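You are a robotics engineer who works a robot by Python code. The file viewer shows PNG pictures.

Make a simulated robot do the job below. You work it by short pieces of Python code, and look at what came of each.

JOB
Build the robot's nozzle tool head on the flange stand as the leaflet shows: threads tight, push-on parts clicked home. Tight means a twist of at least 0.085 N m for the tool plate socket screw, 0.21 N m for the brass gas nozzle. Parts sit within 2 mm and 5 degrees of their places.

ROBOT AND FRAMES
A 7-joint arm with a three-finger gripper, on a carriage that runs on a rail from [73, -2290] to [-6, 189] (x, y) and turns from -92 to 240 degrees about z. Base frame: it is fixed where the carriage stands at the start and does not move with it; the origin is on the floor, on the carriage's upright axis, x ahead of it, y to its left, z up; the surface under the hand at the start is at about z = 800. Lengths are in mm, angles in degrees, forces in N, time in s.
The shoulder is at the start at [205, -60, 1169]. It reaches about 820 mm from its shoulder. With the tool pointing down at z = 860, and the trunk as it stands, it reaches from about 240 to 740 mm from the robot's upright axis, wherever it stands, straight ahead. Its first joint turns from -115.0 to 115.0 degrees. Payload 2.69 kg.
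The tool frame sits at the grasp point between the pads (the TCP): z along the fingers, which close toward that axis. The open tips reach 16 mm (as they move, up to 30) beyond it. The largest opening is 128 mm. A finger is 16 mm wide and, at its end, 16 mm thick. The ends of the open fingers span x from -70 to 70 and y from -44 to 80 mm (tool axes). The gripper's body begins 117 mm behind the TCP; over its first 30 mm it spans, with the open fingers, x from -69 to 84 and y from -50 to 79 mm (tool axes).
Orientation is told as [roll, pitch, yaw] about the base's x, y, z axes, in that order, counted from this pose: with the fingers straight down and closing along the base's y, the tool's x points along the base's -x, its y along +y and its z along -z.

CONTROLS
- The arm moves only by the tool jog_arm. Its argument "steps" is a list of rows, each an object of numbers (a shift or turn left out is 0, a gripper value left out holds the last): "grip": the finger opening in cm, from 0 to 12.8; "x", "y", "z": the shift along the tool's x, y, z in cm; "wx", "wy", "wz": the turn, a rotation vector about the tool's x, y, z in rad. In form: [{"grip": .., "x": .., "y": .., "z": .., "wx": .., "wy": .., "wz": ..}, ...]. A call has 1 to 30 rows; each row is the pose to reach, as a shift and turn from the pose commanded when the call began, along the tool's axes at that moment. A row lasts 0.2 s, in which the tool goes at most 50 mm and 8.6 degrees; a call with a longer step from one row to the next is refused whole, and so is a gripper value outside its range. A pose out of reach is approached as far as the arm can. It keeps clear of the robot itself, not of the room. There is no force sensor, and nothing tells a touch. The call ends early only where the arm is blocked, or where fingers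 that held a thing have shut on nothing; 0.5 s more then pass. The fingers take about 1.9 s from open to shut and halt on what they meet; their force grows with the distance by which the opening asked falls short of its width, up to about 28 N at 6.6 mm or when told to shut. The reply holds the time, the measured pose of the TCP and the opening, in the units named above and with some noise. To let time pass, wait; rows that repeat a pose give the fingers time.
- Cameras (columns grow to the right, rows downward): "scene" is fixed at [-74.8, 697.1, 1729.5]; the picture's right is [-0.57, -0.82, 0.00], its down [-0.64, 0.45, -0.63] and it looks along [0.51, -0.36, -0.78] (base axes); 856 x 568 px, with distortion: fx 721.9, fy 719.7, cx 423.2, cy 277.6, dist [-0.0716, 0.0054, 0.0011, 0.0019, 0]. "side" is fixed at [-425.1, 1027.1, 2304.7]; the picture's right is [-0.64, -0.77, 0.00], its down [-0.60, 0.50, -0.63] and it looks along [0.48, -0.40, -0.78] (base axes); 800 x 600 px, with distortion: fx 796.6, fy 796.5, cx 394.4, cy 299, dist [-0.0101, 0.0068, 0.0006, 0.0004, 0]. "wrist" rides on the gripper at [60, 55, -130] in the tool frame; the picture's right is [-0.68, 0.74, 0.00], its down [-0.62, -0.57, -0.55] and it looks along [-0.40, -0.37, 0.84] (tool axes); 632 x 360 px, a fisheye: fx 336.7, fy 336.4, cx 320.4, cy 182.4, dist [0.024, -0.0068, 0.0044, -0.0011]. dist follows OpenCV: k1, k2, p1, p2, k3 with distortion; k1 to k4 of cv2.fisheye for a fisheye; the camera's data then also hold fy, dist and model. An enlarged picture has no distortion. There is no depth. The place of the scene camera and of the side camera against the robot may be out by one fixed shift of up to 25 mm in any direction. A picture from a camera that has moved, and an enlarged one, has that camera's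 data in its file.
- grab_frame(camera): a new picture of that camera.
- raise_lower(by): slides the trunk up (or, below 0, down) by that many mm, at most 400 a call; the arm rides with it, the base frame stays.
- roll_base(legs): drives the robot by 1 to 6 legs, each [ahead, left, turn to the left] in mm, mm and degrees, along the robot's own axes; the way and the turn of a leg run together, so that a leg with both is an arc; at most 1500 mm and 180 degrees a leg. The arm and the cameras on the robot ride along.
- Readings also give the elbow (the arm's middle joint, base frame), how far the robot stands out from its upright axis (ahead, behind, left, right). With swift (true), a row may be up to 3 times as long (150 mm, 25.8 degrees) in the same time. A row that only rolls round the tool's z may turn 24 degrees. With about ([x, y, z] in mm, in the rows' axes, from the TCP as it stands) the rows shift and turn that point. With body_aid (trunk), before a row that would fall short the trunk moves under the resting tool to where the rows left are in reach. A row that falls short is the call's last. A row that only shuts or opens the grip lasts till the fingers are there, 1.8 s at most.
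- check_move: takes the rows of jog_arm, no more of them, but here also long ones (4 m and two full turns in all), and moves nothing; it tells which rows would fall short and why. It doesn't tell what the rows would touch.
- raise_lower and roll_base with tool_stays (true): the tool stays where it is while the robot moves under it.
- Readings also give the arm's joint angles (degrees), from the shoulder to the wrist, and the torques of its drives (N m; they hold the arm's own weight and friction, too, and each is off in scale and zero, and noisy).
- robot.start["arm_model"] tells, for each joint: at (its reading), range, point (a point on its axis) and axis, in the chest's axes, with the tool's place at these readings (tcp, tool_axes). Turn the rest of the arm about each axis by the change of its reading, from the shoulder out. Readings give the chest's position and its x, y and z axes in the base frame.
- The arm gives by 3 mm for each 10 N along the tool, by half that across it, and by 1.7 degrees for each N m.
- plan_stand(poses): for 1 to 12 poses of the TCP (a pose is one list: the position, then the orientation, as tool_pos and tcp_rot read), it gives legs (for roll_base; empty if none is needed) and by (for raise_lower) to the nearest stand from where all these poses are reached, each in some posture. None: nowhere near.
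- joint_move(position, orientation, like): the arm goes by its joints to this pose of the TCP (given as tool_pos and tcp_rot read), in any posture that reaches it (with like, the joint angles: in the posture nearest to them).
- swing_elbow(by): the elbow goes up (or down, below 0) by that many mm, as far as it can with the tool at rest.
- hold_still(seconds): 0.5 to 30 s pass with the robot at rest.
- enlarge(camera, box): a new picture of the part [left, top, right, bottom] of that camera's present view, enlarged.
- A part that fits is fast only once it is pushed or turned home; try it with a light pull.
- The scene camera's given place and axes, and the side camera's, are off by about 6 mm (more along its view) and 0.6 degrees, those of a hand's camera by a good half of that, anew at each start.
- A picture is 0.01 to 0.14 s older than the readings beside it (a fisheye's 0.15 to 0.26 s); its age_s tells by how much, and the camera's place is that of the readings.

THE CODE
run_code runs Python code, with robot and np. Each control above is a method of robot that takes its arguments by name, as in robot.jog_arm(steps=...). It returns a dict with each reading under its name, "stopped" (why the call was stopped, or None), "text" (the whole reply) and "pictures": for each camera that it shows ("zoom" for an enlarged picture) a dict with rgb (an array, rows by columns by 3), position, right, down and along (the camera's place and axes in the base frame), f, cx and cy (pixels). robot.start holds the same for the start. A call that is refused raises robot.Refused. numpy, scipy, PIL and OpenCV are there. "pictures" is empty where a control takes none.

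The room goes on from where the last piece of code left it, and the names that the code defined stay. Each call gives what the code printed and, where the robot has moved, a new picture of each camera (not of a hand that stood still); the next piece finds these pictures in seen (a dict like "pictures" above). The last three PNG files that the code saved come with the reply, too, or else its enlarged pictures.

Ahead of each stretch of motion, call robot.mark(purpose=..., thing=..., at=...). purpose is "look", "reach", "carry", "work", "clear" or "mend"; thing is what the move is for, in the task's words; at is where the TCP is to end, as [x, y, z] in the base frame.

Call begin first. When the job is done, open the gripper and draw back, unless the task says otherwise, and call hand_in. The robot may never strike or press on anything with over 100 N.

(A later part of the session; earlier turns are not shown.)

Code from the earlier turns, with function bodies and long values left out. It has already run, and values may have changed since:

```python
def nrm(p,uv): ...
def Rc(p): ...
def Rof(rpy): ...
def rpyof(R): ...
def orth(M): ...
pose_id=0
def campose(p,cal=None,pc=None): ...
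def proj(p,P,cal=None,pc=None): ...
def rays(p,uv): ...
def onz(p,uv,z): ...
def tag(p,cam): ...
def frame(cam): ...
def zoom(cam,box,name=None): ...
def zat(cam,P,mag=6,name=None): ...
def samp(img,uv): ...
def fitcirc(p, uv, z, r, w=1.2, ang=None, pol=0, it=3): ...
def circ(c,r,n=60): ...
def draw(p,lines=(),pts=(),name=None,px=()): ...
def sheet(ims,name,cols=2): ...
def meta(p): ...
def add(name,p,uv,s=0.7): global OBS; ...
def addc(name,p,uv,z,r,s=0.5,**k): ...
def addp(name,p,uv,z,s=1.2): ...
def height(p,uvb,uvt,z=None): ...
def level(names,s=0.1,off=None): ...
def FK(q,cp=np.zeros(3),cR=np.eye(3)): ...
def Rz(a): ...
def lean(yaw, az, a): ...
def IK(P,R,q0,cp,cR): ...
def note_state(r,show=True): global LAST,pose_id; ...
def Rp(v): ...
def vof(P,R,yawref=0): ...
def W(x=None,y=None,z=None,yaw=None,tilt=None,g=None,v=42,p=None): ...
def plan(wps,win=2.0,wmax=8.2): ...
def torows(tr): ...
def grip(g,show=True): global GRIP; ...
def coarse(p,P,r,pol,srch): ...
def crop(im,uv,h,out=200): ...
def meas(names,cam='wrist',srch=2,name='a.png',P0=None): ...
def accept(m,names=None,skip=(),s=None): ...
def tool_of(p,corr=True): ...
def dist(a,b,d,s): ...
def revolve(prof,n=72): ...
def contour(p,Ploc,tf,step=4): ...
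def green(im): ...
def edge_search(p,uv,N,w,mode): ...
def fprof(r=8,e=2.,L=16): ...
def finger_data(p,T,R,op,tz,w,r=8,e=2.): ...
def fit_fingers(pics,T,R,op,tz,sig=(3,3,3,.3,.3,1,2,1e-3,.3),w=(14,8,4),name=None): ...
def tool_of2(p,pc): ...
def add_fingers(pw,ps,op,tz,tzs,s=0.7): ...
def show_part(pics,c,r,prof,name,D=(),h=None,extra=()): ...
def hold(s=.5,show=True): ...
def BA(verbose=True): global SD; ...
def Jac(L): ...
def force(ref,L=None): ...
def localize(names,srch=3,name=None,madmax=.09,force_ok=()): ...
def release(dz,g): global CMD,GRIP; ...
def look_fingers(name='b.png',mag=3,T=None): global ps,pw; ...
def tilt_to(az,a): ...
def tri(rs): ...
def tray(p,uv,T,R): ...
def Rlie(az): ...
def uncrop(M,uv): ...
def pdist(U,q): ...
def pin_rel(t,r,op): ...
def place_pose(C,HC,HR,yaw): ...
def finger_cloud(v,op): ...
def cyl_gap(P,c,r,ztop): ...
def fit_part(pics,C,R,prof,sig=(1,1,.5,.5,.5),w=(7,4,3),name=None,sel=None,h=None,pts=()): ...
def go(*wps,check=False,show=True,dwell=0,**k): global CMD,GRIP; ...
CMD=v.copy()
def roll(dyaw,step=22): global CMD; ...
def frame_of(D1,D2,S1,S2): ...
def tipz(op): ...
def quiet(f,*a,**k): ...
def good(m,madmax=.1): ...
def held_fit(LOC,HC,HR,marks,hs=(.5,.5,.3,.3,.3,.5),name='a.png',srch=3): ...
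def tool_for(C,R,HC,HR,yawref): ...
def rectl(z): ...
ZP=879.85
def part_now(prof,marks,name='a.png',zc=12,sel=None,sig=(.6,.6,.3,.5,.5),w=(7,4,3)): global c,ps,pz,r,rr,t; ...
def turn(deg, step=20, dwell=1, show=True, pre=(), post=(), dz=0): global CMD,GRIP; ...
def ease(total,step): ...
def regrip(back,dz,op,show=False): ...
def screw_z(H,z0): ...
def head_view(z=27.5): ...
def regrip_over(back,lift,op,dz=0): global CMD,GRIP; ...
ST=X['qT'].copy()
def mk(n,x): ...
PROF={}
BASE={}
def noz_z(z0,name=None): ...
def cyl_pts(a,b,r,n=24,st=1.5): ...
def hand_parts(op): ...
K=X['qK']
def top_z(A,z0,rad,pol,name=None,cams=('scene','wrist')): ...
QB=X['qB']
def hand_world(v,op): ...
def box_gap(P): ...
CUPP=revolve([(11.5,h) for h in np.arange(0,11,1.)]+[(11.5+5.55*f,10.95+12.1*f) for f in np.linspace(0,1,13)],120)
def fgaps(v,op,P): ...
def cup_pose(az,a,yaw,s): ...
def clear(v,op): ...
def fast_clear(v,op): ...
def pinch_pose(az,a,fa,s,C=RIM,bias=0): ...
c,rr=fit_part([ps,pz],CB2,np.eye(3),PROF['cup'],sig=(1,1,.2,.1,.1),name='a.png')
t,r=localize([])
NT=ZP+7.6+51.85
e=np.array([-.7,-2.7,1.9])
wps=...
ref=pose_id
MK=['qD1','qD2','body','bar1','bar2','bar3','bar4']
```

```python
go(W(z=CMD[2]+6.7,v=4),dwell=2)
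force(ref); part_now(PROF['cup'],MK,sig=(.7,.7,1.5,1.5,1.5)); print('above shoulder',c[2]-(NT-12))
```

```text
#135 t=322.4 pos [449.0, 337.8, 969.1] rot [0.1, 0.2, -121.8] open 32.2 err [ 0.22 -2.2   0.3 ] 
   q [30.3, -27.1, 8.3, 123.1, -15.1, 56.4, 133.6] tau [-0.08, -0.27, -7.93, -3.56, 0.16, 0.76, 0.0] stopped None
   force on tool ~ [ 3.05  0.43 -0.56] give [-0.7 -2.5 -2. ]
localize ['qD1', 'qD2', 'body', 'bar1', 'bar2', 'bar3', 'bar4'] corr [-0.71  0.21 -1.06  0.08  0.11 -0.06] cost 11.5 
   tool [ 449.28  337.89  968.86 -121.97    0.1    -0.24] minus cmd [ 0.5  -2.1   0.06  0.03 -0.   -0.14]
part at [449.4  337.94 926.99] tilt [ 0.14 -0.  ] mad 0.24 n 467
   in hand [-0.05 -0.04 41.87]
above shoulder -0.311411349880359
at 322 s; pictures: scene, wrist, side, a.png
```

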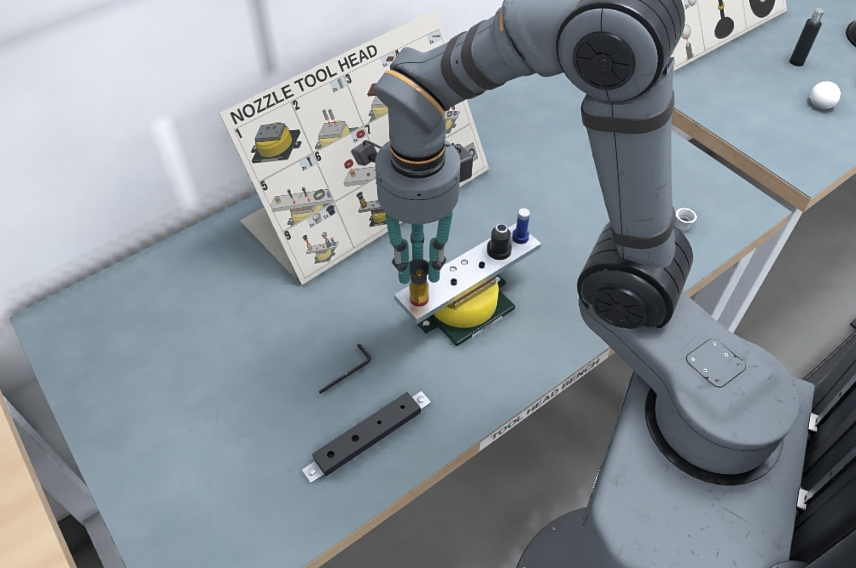

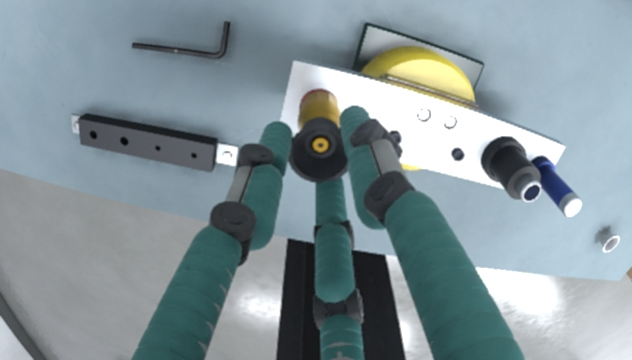

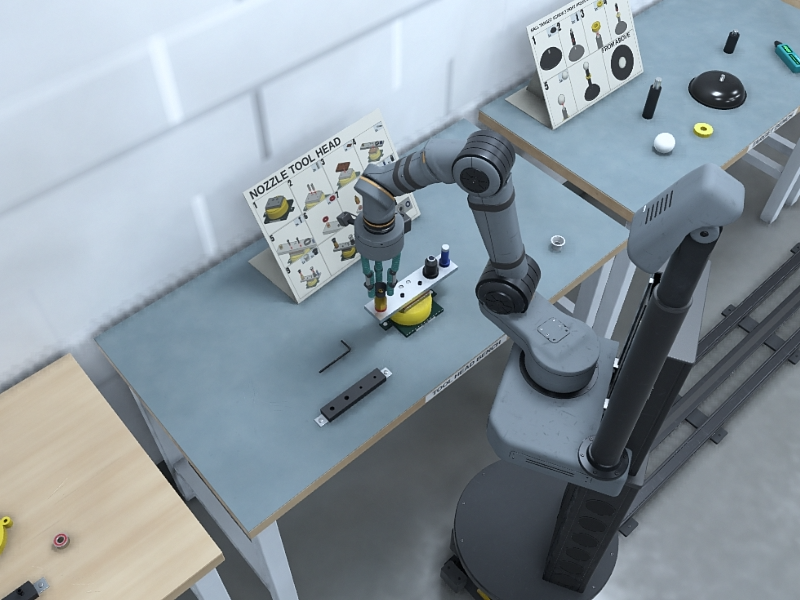

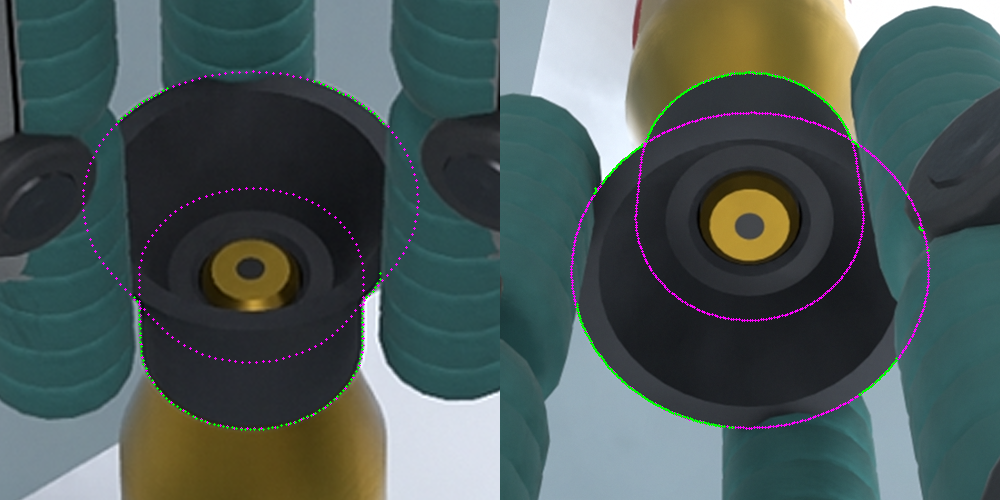

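```python
go(W(x=CMD[0]+.4,z=CMD[2]+1.4,v=2),dwell=2)
force(ref); part_now(PROF['cup'],MK,sig=(.7,.7,1.5,1.5,1.5)); print('above shoulder',c[2]-(NT-12))
```

```text
#136 t=323.3 pos [449.0, 337.8, 969.1] rot [0.1, 0.1, -121.8] open 32.2 err [-0.18 -2.2  -1.1 ] 
   q [30.3, -27.1, 8.3, 123.1, -15.1, 56.5, 133.6] tau [-0.27, -0.32, -8.78, -4.05, 0.17, 0.84, 0.0] stopped None
   force on tool ~ [ 3.39  0.46 -3.72] give [-1.1 -2.5 -3.4]
localize ['qD1', 'qD2', 'body', 'bar1', 'bar2', 'bar3', 'bar4'] corr [ 0.17 -0.2  -0.84  0.01  0.07 -0.04] cost 8.0 
   tool [ 449.25  337.95  968.88 -121.96    0.09   -0.19] minus cmd [ 0.08 -2.05 -1.32  0.04 -0.01 -0.09]
part at [449.36 337.98 927.04] tilt [ 0.1  -0.03] mad 0.01 n 462
   in hand [-0.05 -0.01 41.84]
above shoulder -0.25837164927565937
at 323 s; pictures: scene, wrist, side, a.png
```

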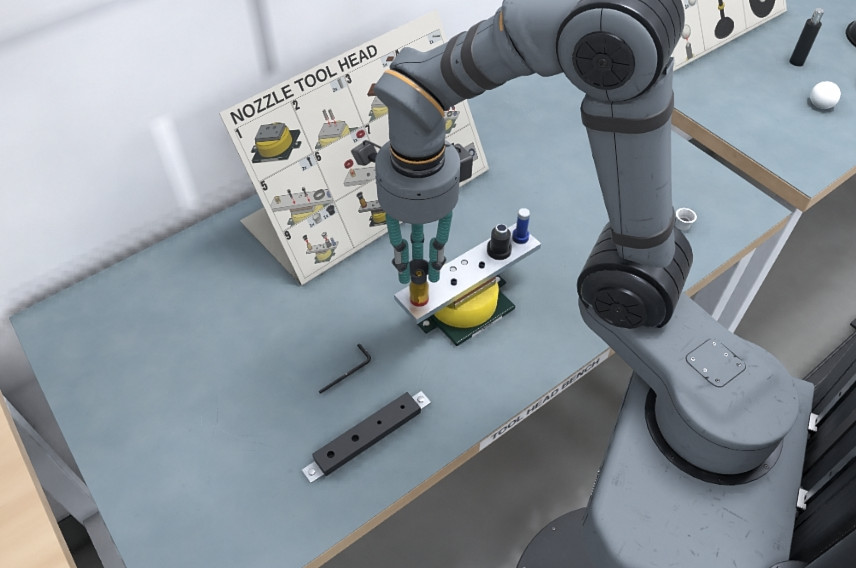

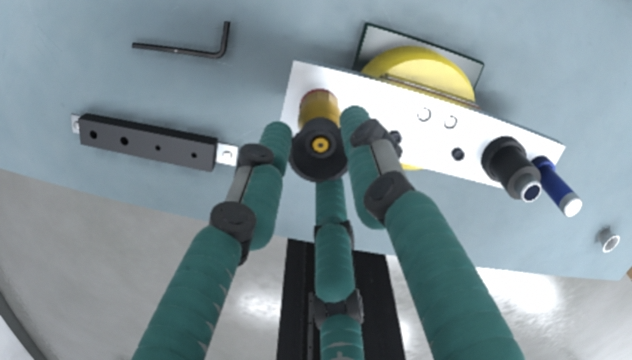

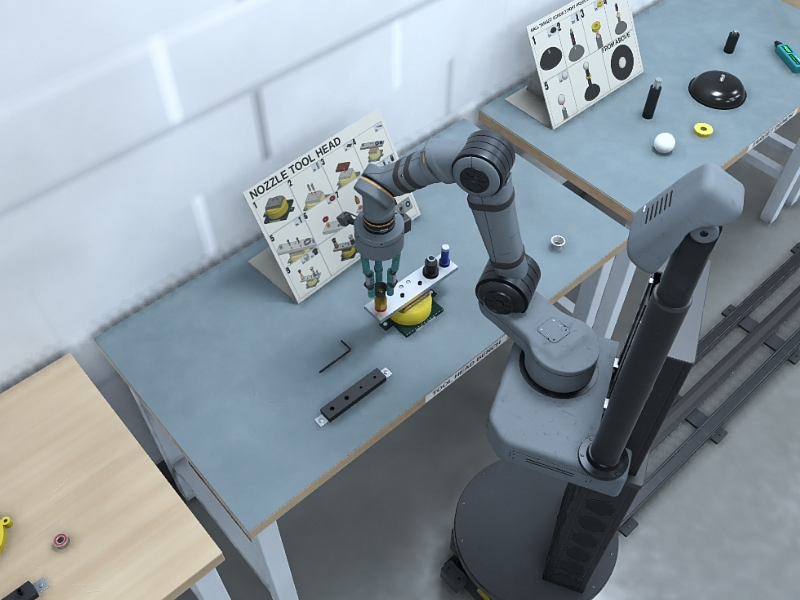

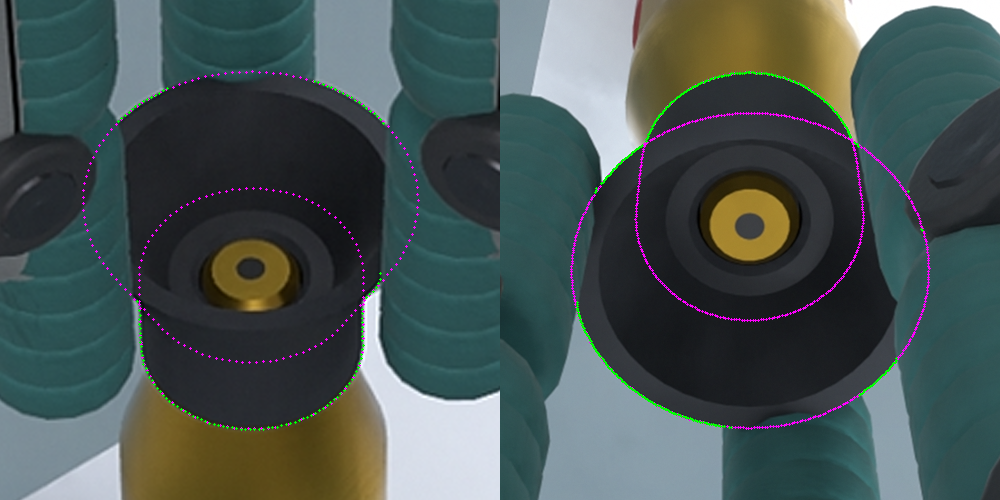

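```python
robot.mark(purpose='clear',thing='black cup',at=[ST[0],ST[1],970])
grip(48)
B=BASE['white']; e=np.array([-.6,-2.6,2.2]); robot.mark(purpose='reach',thing='white cup',at=[B[0],B[1],841])
go(W(z=1018,v=24),W(x=440,y=280,z=1022,v=38),W(x=402,y=60,z=1000,v=42),W(x=371,y=-130,z=925,v=38),W(p=B-e,z=900,v=24),W(z=866,v=17),dwell=2)
t,r=localize(['white'],name='a.png'); ts,rs=look_fingers(); print(B)
```

```text
#137 t=324.1 pos [448.2, 338.4, 973.2] rot [0.1, 0.1, -121.8] open 48.1 err [-0.98 -1.6   3.  ] 
   q [30.3, -27.1, 8.0, 123.0, -15.2, 56.9, 133.5] tau [-0.23, 0.13, -7.81, -4.74, -0.09, 0.06, -0.04] stopped None
#138 t=328.8 pos [365.6, -164.4, 868.7] rot [-0.1, 0.0, -121.8] open 48.1 err [ 0.05 -2.22  2.7 ] 
   q [87.8, -11.8, 32.3, 113.9, -10.1, 39.2, 65.7] tau [-0.37, -0.1, -12.27, -3.22, -0.05, -0.13, 0.06] stopped None
localize ['white'] corr [-0.91  0.45  0.35  0.01  0.02 -0.  ] cost 1.8 
   tool [ 365.91 -164.49  868.22 -121.89   -0.1    -0.03] minus cmd [ 0.36 -2.31  2.22  0.11 -0.2   0.07]
fingers dx [-0.42  0.18 -0.35  0.02 -0.02  0.12  0.35  0.   -0.29] mad px 0.29 81
scene says tool [ 365.49 -164.32  867.87 -121.78   -0.08   -0.05] op 48.5  wrist says [ 365.91 -164.49  868.22]
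[ 364.95 -164.78  798.53]
at 329 s; pictures: scene, wrist, side, a.png, b.png
```

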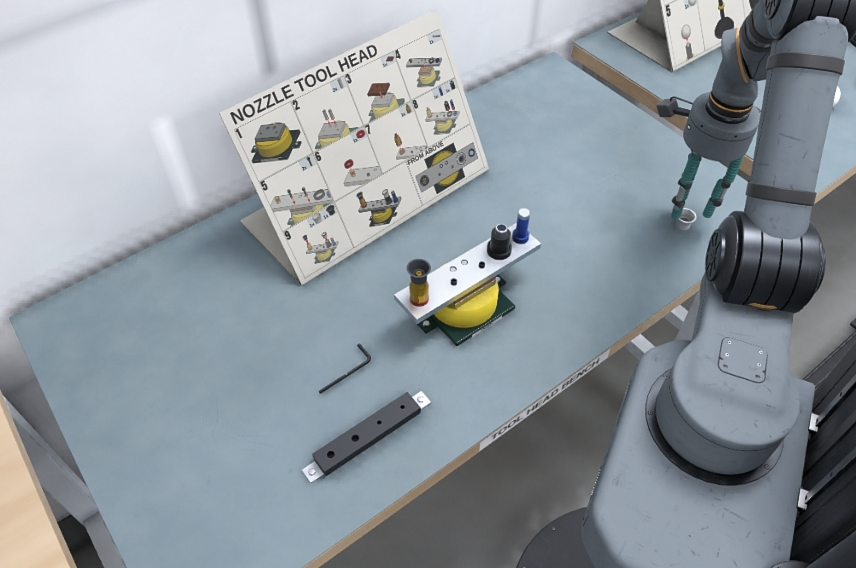

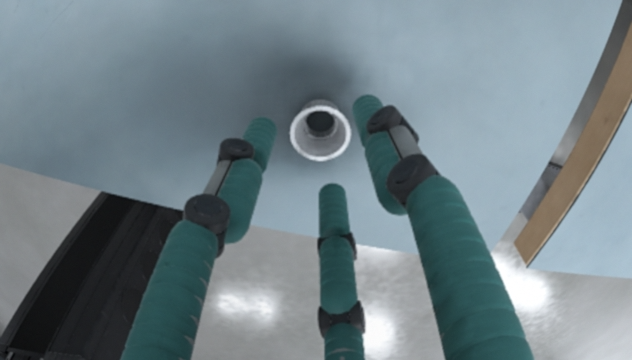

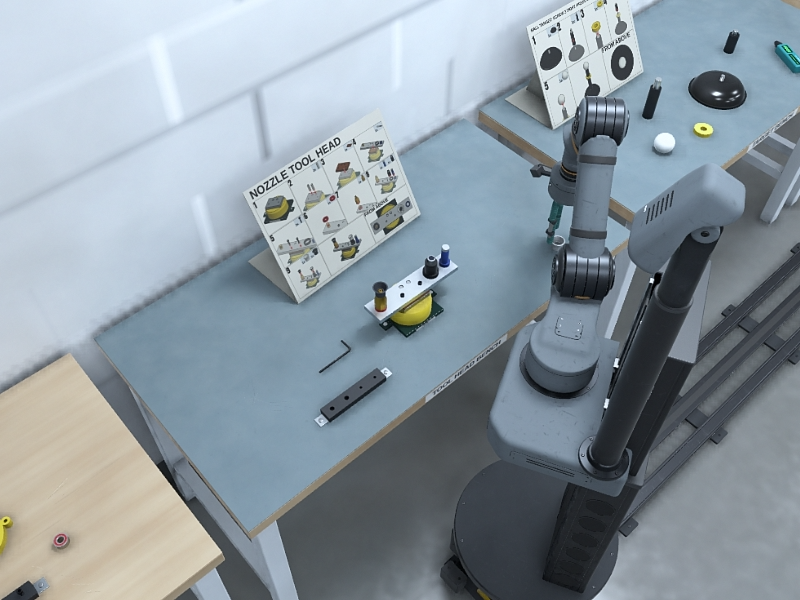

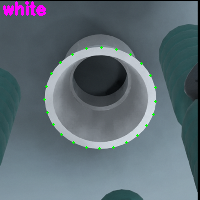

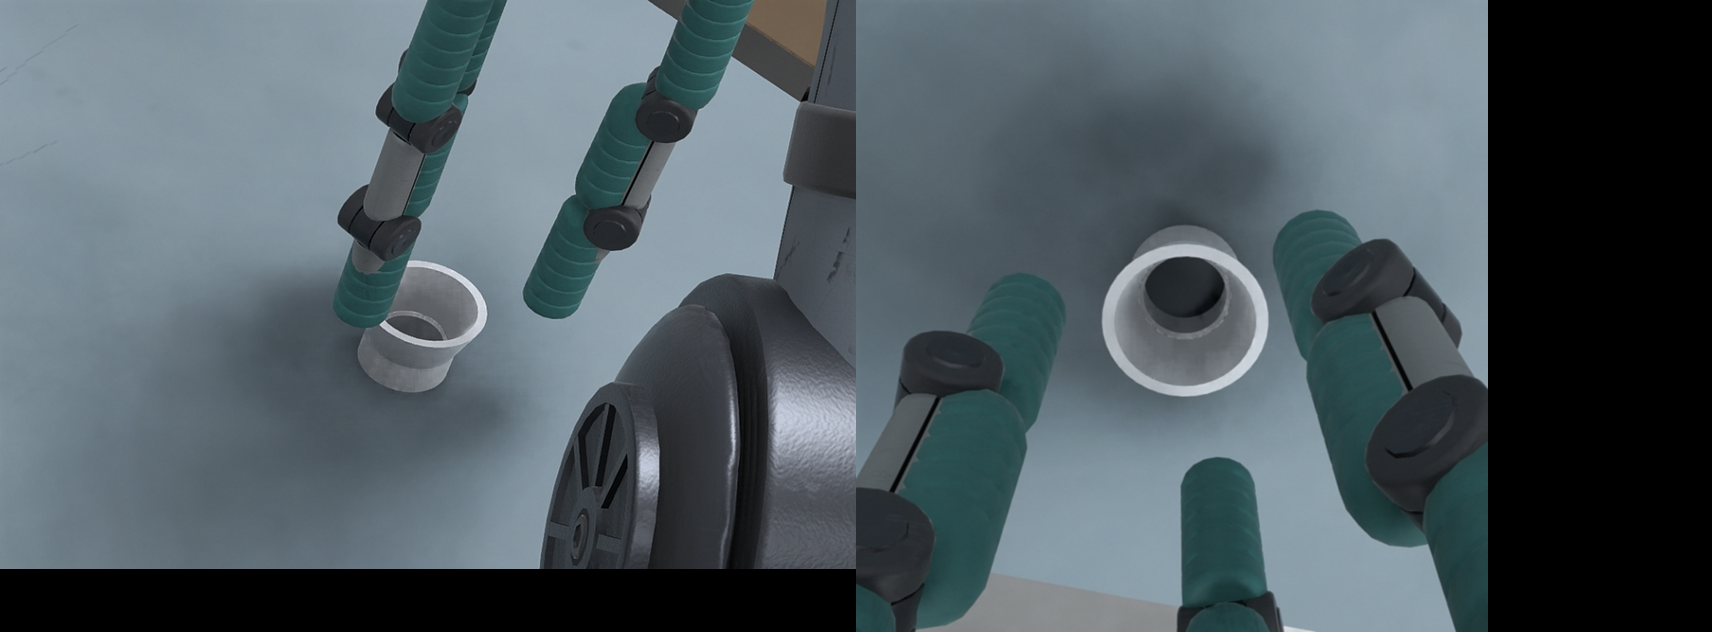

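```python
e=((t+ts)/2-CMD[:3])*.6+e*.4
go(W(p=B-e,z=841.5-e[2],v=13),dwell=1)
grip(0)
t,r=localize([]); HC=np.array([0,0,t[2]-B[2]]); HR=r.T
part_now(PROF['white'],[],sig=(1,1,.5,1.5,1.5))
```

```text
#139 t=330.2 pos [366.2, -165.1, 842.8] rot [-0.1, 0.0, -121.8] open 48.1 err [ 1.1  -2.69  3.41] 
   q [87.5, -11.2, 36.4, 114.7, -8.6, 33.5, 67.0] tau [-0.26, 0.17, -12.19, -3.1, 0.02, -0.1, 0.02] stopped None
#140 t=331.2 pos [366.3, -165.2, 842.8] rot [-0.1, 0.0, -121.8] open 33.0 err [ 1.2  -2.79  3.41] 
   q [87.5, -11.2, 36.4, 114.7, -8.6, 33.5, 67.0] tau [-0.19, -0.15, -12.22, -3.18, -0.02, -0.04, 0.01] stopped None
localize [] corr [0. 0. 0. 0. 0. 0.] cost 0.0 
   tool [ 365.98 -164.63  842.3  -121.89   -0.06    0.06] minus cmd [ 0.87 -2.22  2.91  0.11 -0.16  0.16]
localize [] corr [0. 0. 0. 0. 0. 0.] cost 0.0 
   tool [ 365.98 -164.63  842.3  -121.89   -0.06    0.06] minus cmd [ 0.87 -2.22  2.91  0.11 -0.16  0.16]
part at [ 365.98 -164.54  798.96] tilt [ 0.66 -0.74] mad 0.23 n 484
   in hand [ 0.13 -0.03 43.34]
at 331 s; pictures: scene, wrist, side, a.png
```

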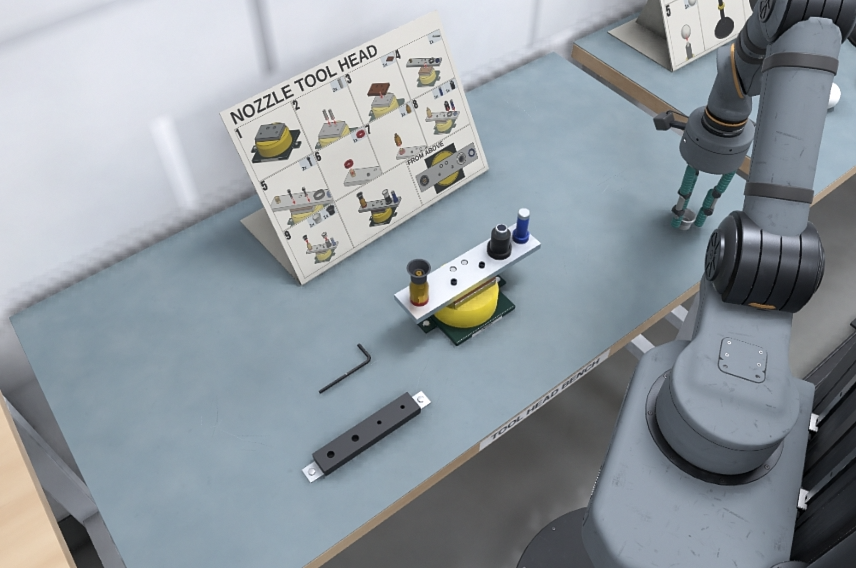

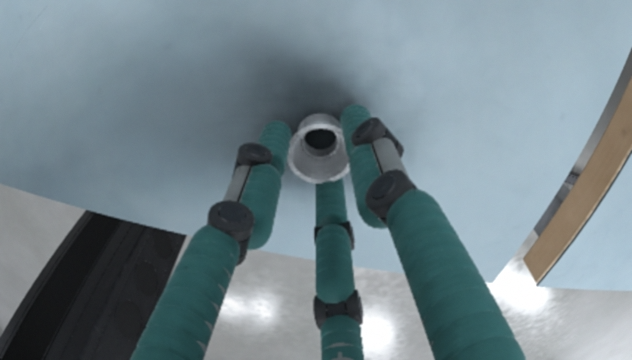

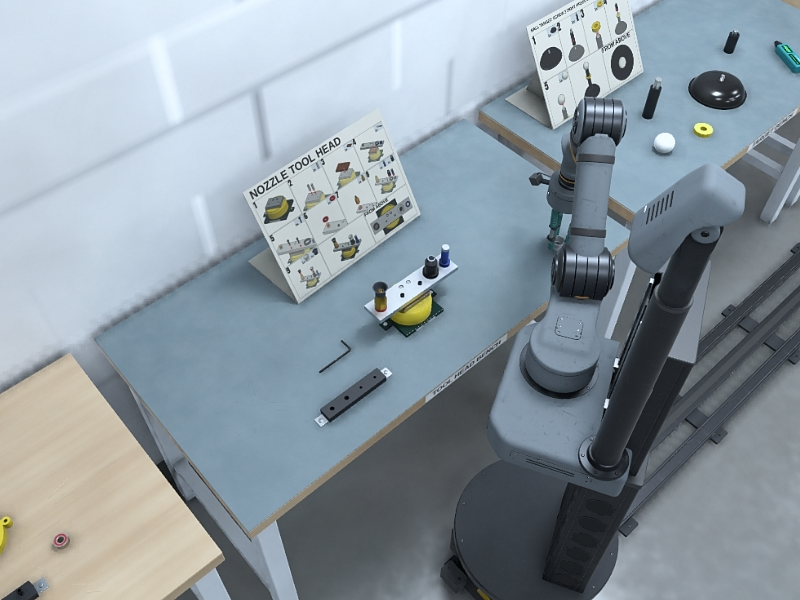

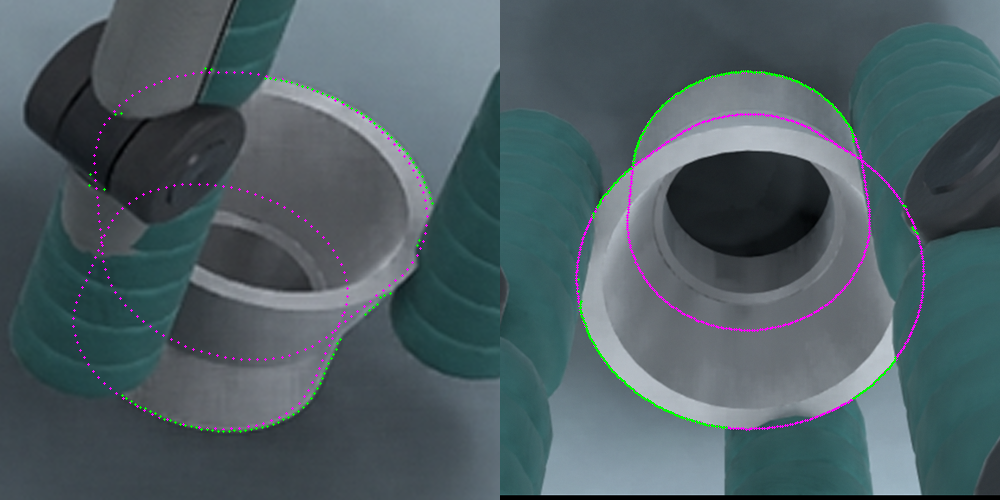

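```python
HC=(c-t)@r; HR=r.T@rr; BT=ZP+52.0; BS=ZP+40.1; e=np.array([-.1,-2.2,1.7])
wps=[W(z=880,v=24),W(x=385,y=-70,z=965,v=38),W(x=418,y=85,z=1012,yaw=-126,v=38),W(p=K[:2]-e[:2],z=1008,v=28),W(z=BT+5.5+HC[2]-e[2],v=11)]
WP=revolve([(13.05,h) for h in np.arange(0,11,1.)]+[(13.05+4.55*f,11.1+12.9*f) for f in np.linspace(0,1,13)],90)
for v in plan(wps):
    w=v[:6].copy(); w[:3]+=e; cl=clear(w,34); P=WP+w[:3]-[0,0,HC[2]]
    g=min(box_gap(P),cyl_gap(P,QB,9,938)); assert min(cl.values())>10 and g>15,(v,cl,g)
print(clear(np.r_[K[:2],BS+HC[2],-126,0,0],48))
robot.mark(purpose='carry',thing='white cup',at=[K[0],K[1],BS+HC[2]])
go(*wps,dwell=2); ref=pose_id; MK=['qD1','qD2','blue','bar1','bar2']
part_now(PROF['white'],MK,sig=(.7,.7,.4,1.5,1.5)); ts,rs=look_fingers(); print(K,BT)
```

```text
{'plate': np.float64(53.31895804472731), 'ring': np.float64(45.60851944869823), 'rod': np.float64(18.269019595663877), 'body': np.float64(9.573146532713244), 'table': np.float64(134.0689580447273)}
#141 t=335.3 pos [453.8, 184.0, 980.6] rot [0.1, -0.1, -126.1] open 33.0 err [-0.15 -3.27  1.61] 
   q [49.5, -24.5, 4.8, 124.6, -16.0, 59.2, 115.2] tau [-0.04, -0.17, -7.78, -4.64, -0.11, 0.04, -0.03] stopped None
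localize ['qD1', 'qD2', 'bar1', 'bar2'] corr [ 0.26  0.65 -0.29 -0.01 -0.04  0.02] cost 1.5 
   tool [ 453.96  184.45  980.63 -126.12   -0.09   -0.04] minus cmd [ 0.01 -2.82  1.64 -0.12 -0.19  0.06]
part at [454.18 184.6  937.68] tilt [ 0.72 -0.55] mad 0.25 n 456
   in hand [ 0.29  0.03 42.95]
fingers dx [-0.12 -0.21  0.01  0.01 -0.   -0.05 -0.04 -0.   -0.39] mad px 0.23 72
scene says tool [ 453.84  184.24  980.64 -126.17   -0.08   -0.04] op 32.2  wrist says [453.96 184.45 980.63]
[453.85 185.07 889.85] 931.85
at 335 s; pictures: scene, wrist, side, a.png, b.png
```

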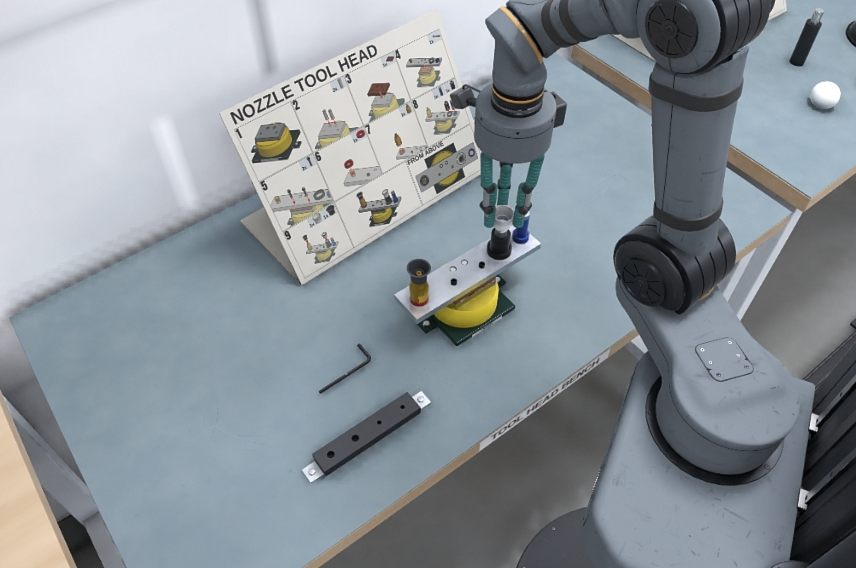

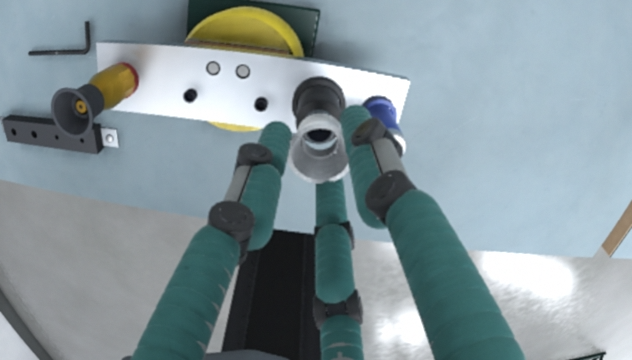

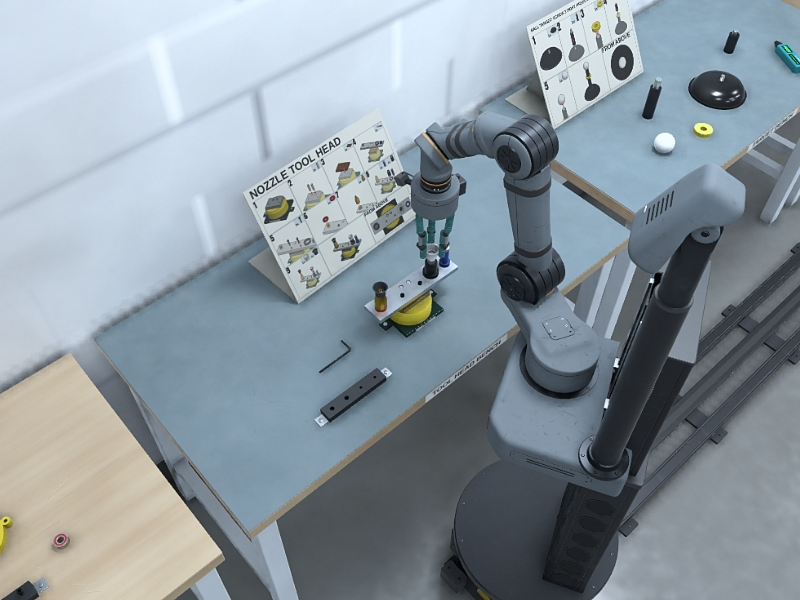

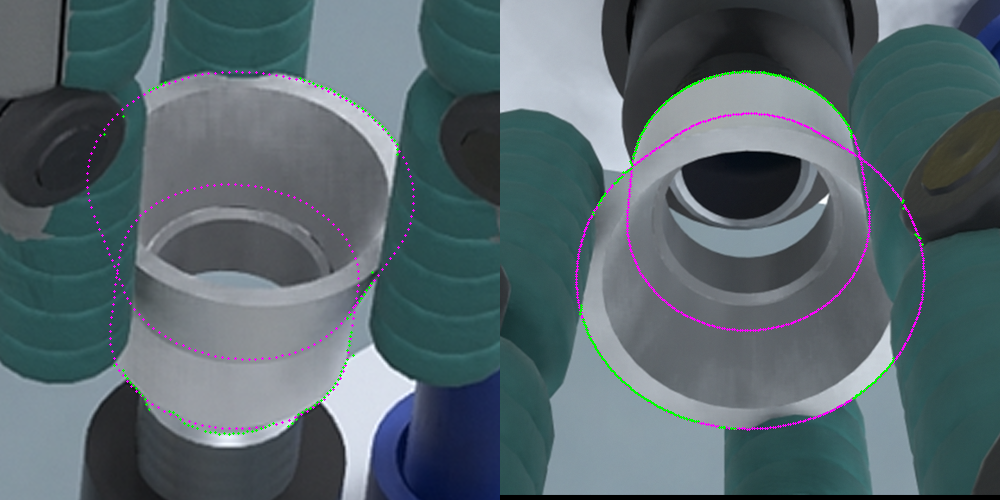

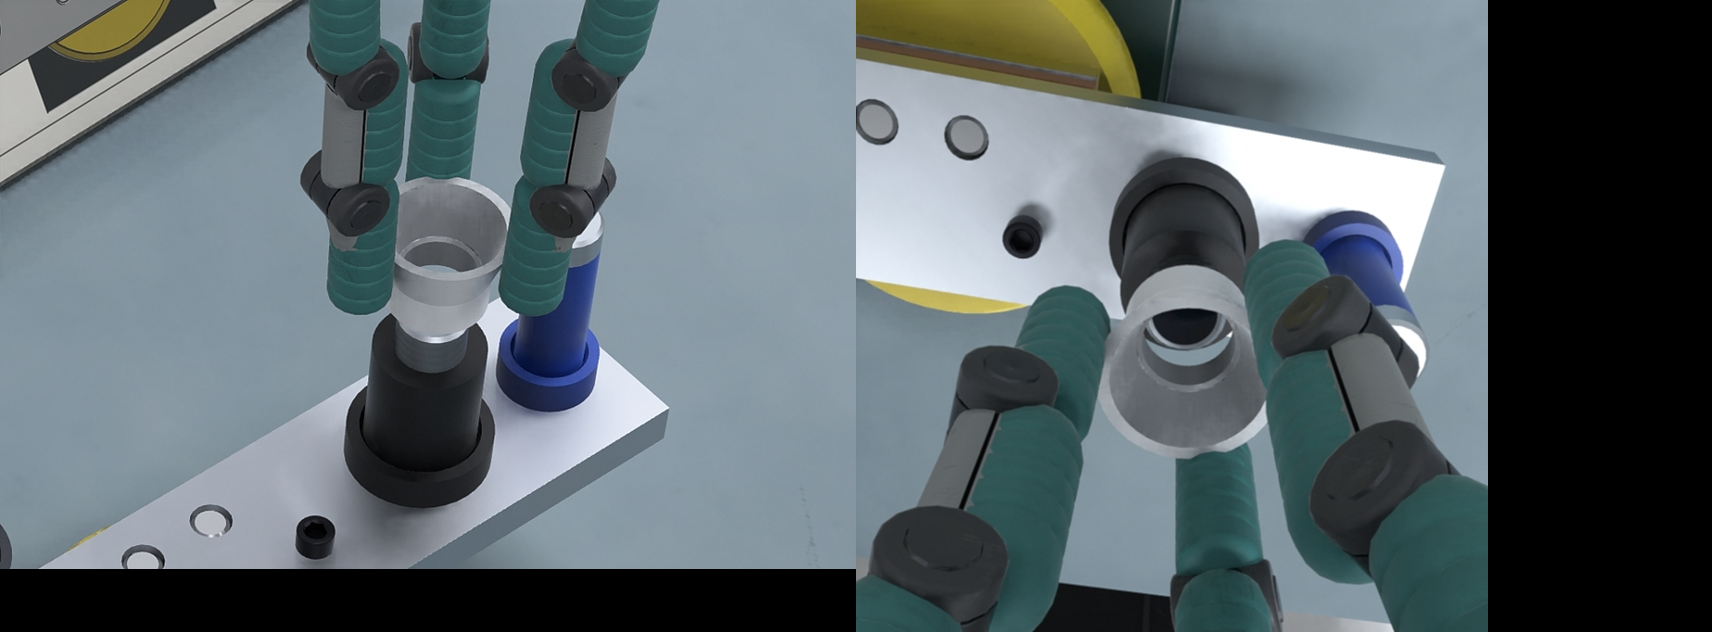

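```python
HC=(c-t)@r; HR=r.T@rr
go(W(x=CMD[0]-.25,y=CMD[1]+.25,z=CMD[2]-3,v=3),W(z=CMD[2]-9.8,v=3),dwell=2)
force(ref); part_now(PROF['white'],MK,sig=(.7,.7,.4,1.5,1.5))
```

```text
#142 t=337.0 pos [454.1, 185.9, 970.0] rot [0.0, -0.1, -126.1] open 33.0 err [ 0.4  -1.62  0.81] 
   q [49.3, -24.3, 5.9, 126.2, -15.1, 56.0, 116.2] tau [-0.25, 0.04, -7.79, -4.4, -0.08, 0.0, 0.03] stopped None
   force on tool ~ [-0.11 -0.09  1.03] give [ 0.55  1.65 -0.8 ]
localize ['qD1', 'qD2', 'blue', 'bar2'] corr [ 0.76  0.64 -0.49  0.08 -0.02  0.03] cost 7.3 
   tool [ 453.29  185.34  970.07 -126.13   -0.06    0.14] minus cmd [-0.41 -2.18  0.88 -0.13 -0.16  0.24]
part at [453.56 185.53 927.62] tilt [ 0.88 -0.06] mad 0.25 n 472
   in hand [ 0.4   0.16 42.45]
at 337 s; pictures: scene, wrist, side, a.png
```

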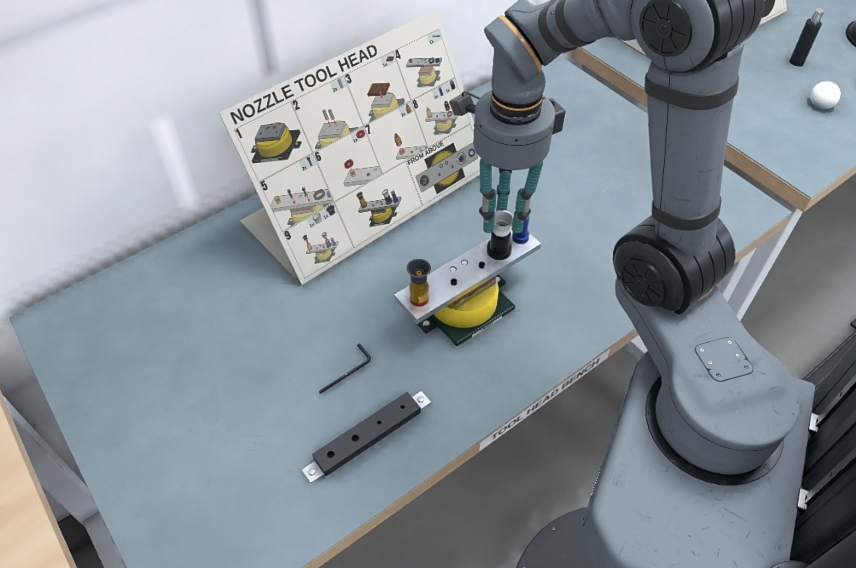

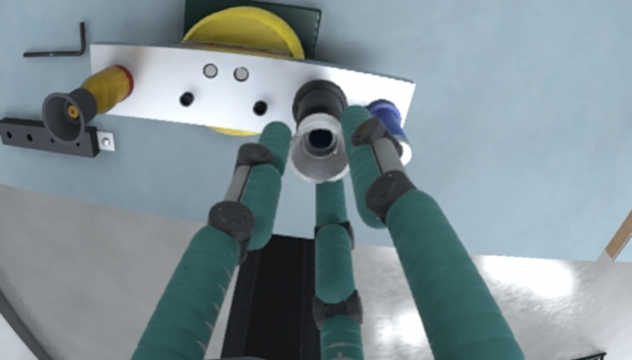

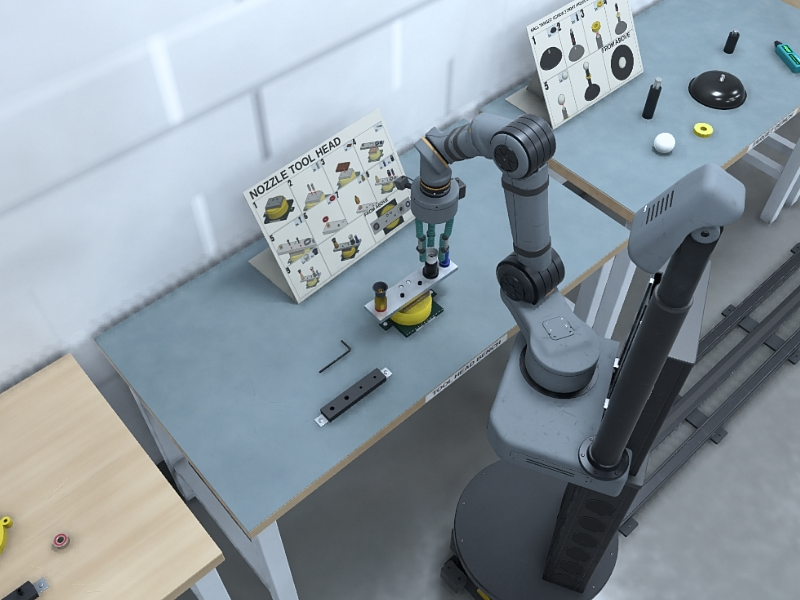

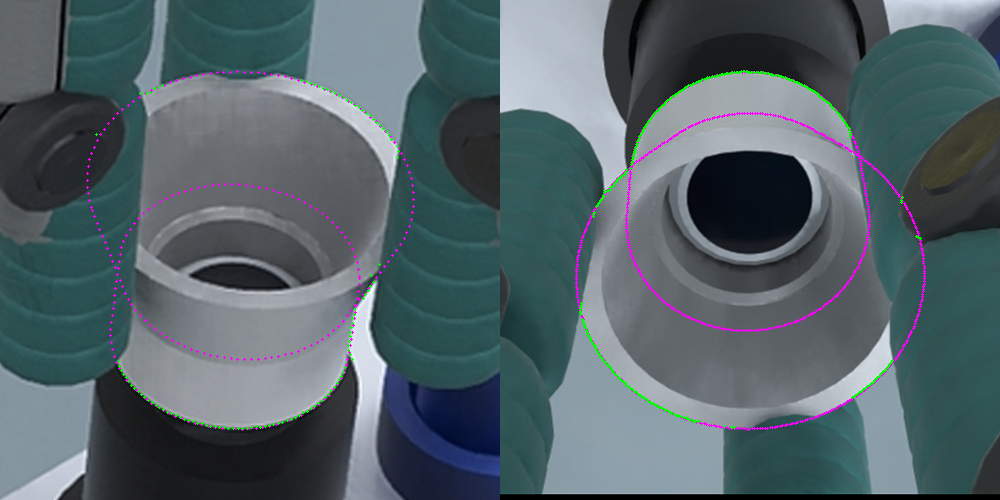

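```python
robot.mark(purpose='work',thing='white cup',at=[K[0],K[1],BS+HC[2]])
go(W(z=CMD[2]-13.4,v=3),dwell=2)
force(ref); part_now(PROF['white'],MK,sig=(.7,.7,1.5,1.5,1.5)); print('above shoulder',c[2]-BS)
```

```text
#143 t=338.9 pos [453.7, 185.9, 964.5] rot [0.1, -0.1, -126.0] open 33.0 err [ 0.   -1.62  8.71] 
   q [49.2, -24.0, 7.1, 126.9, -14.4, 53.8, 116.6] tau [-0.21, 0.34, -4.39, -2.33, -0.29, -0.39, 0.05] stopped None
   force on tool ~ [-1.6   0.77 14.84] give [0.15 1.65 7.1 ]
localize ['qD1', 'qD2', 'blue'] corr [0.07 0.85 0.04 0.05 0.01 0.16] cost 1.8 
   tool [ 453.63  185.12  962.84 -125.88   -0.17    0.04] minus cmd [-0.07 -2.4   7.05  0.12 -0.27  0.14]
part at [453.72 185.17 920.17] tilt [ 0.54 -0.09] mad 0.25 n 473
   in hand [ 0.22 -0.   42.67]
above shoulder 0.22068636443123069
at 339 s; pictures: scene, wrist, side, a.png
```

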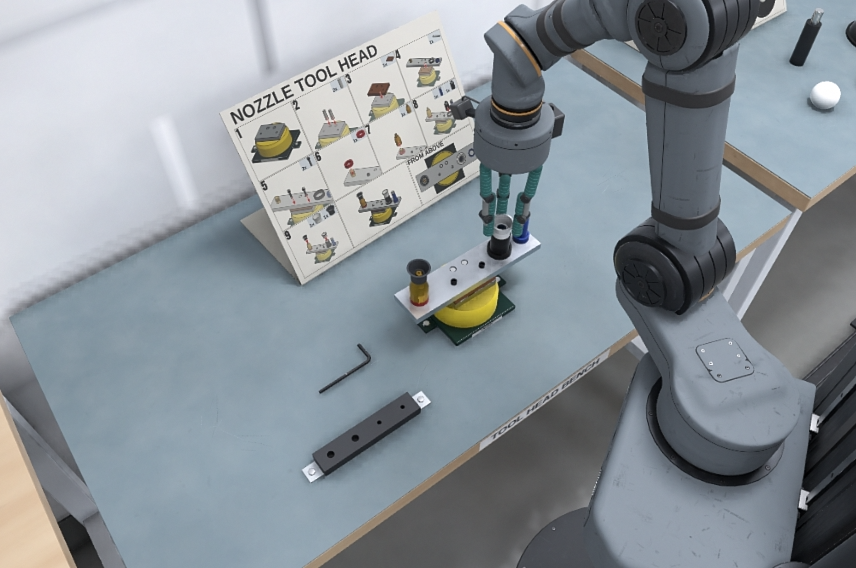

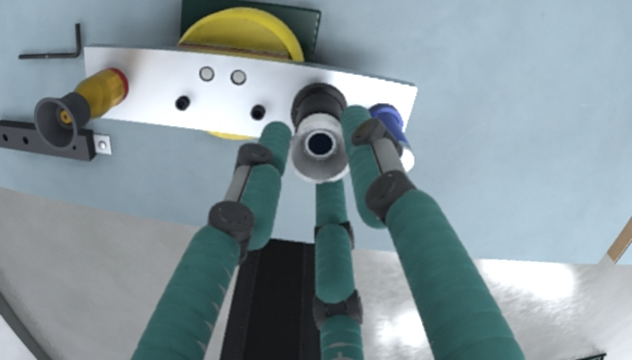

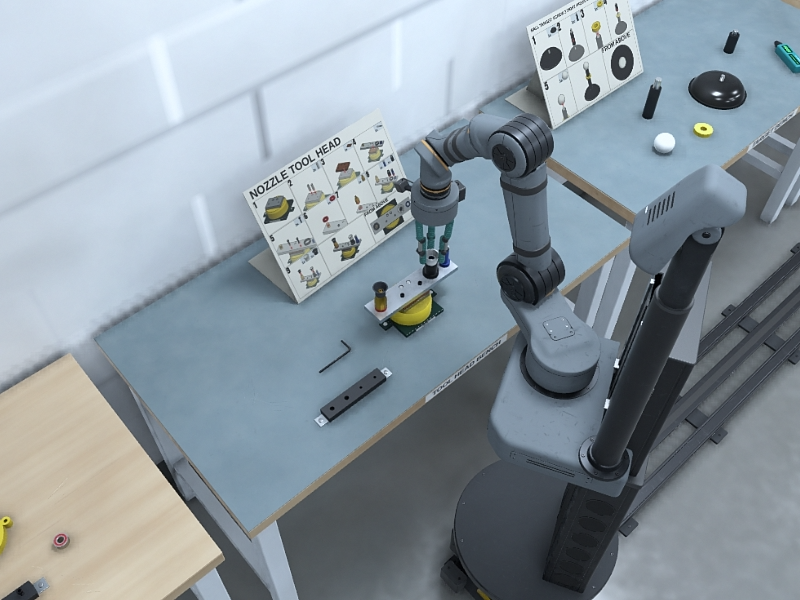

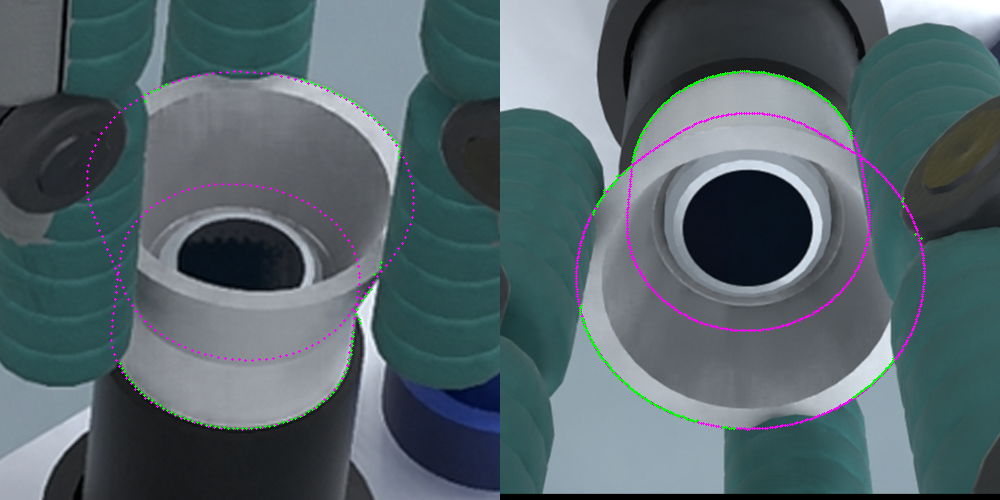

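```python
go(W(x=CMD[0]-.2,z=CMD[2]+7.2,v=4),dwell=2)
force(ref); part_now(PROF['white'],MK,sig=(.7,.7,1.5,1.5,1.5)); print('above shoulder',c[2]-BS)
```

```text
#144 t=340.2 pos [453.7, 185.5, 964.7] rot [0.0, -0.1, -126.1] open 33.0 err [ 0.2  -2.02  1.71] 
   q [49.2, -24.0, 6.5, 127.0, -14.5, 54.3, 116.5] tau [-0.46, -0.21, -7.37, -4.38, -0.13, 0.05, 0.01] stopped None
   force on tool ~ [ 0.   -0.07  1.43] give [0.35 1.25 0.1 ]
localize ['qD1', 'qD2'] corr [ 0.05  0.78 -0.    0.03 -0.    0.15] cost 1.3 
   tool [ 453.09  184.38  965.   -125.99   -0.05   -0.02] minus cmd [-0.41 -3.14  2.01  0.01 -0.15  0.08]
part at [453.08 184.48 922.  ] tilt [ 0.43 -0.43] mad 0.23 n 467
   in hand [ 0.09 -0.1  43.  ]
above shoulder 2.047120931664381
at 340 s; pictures: scene, wrist, side, a.png
```

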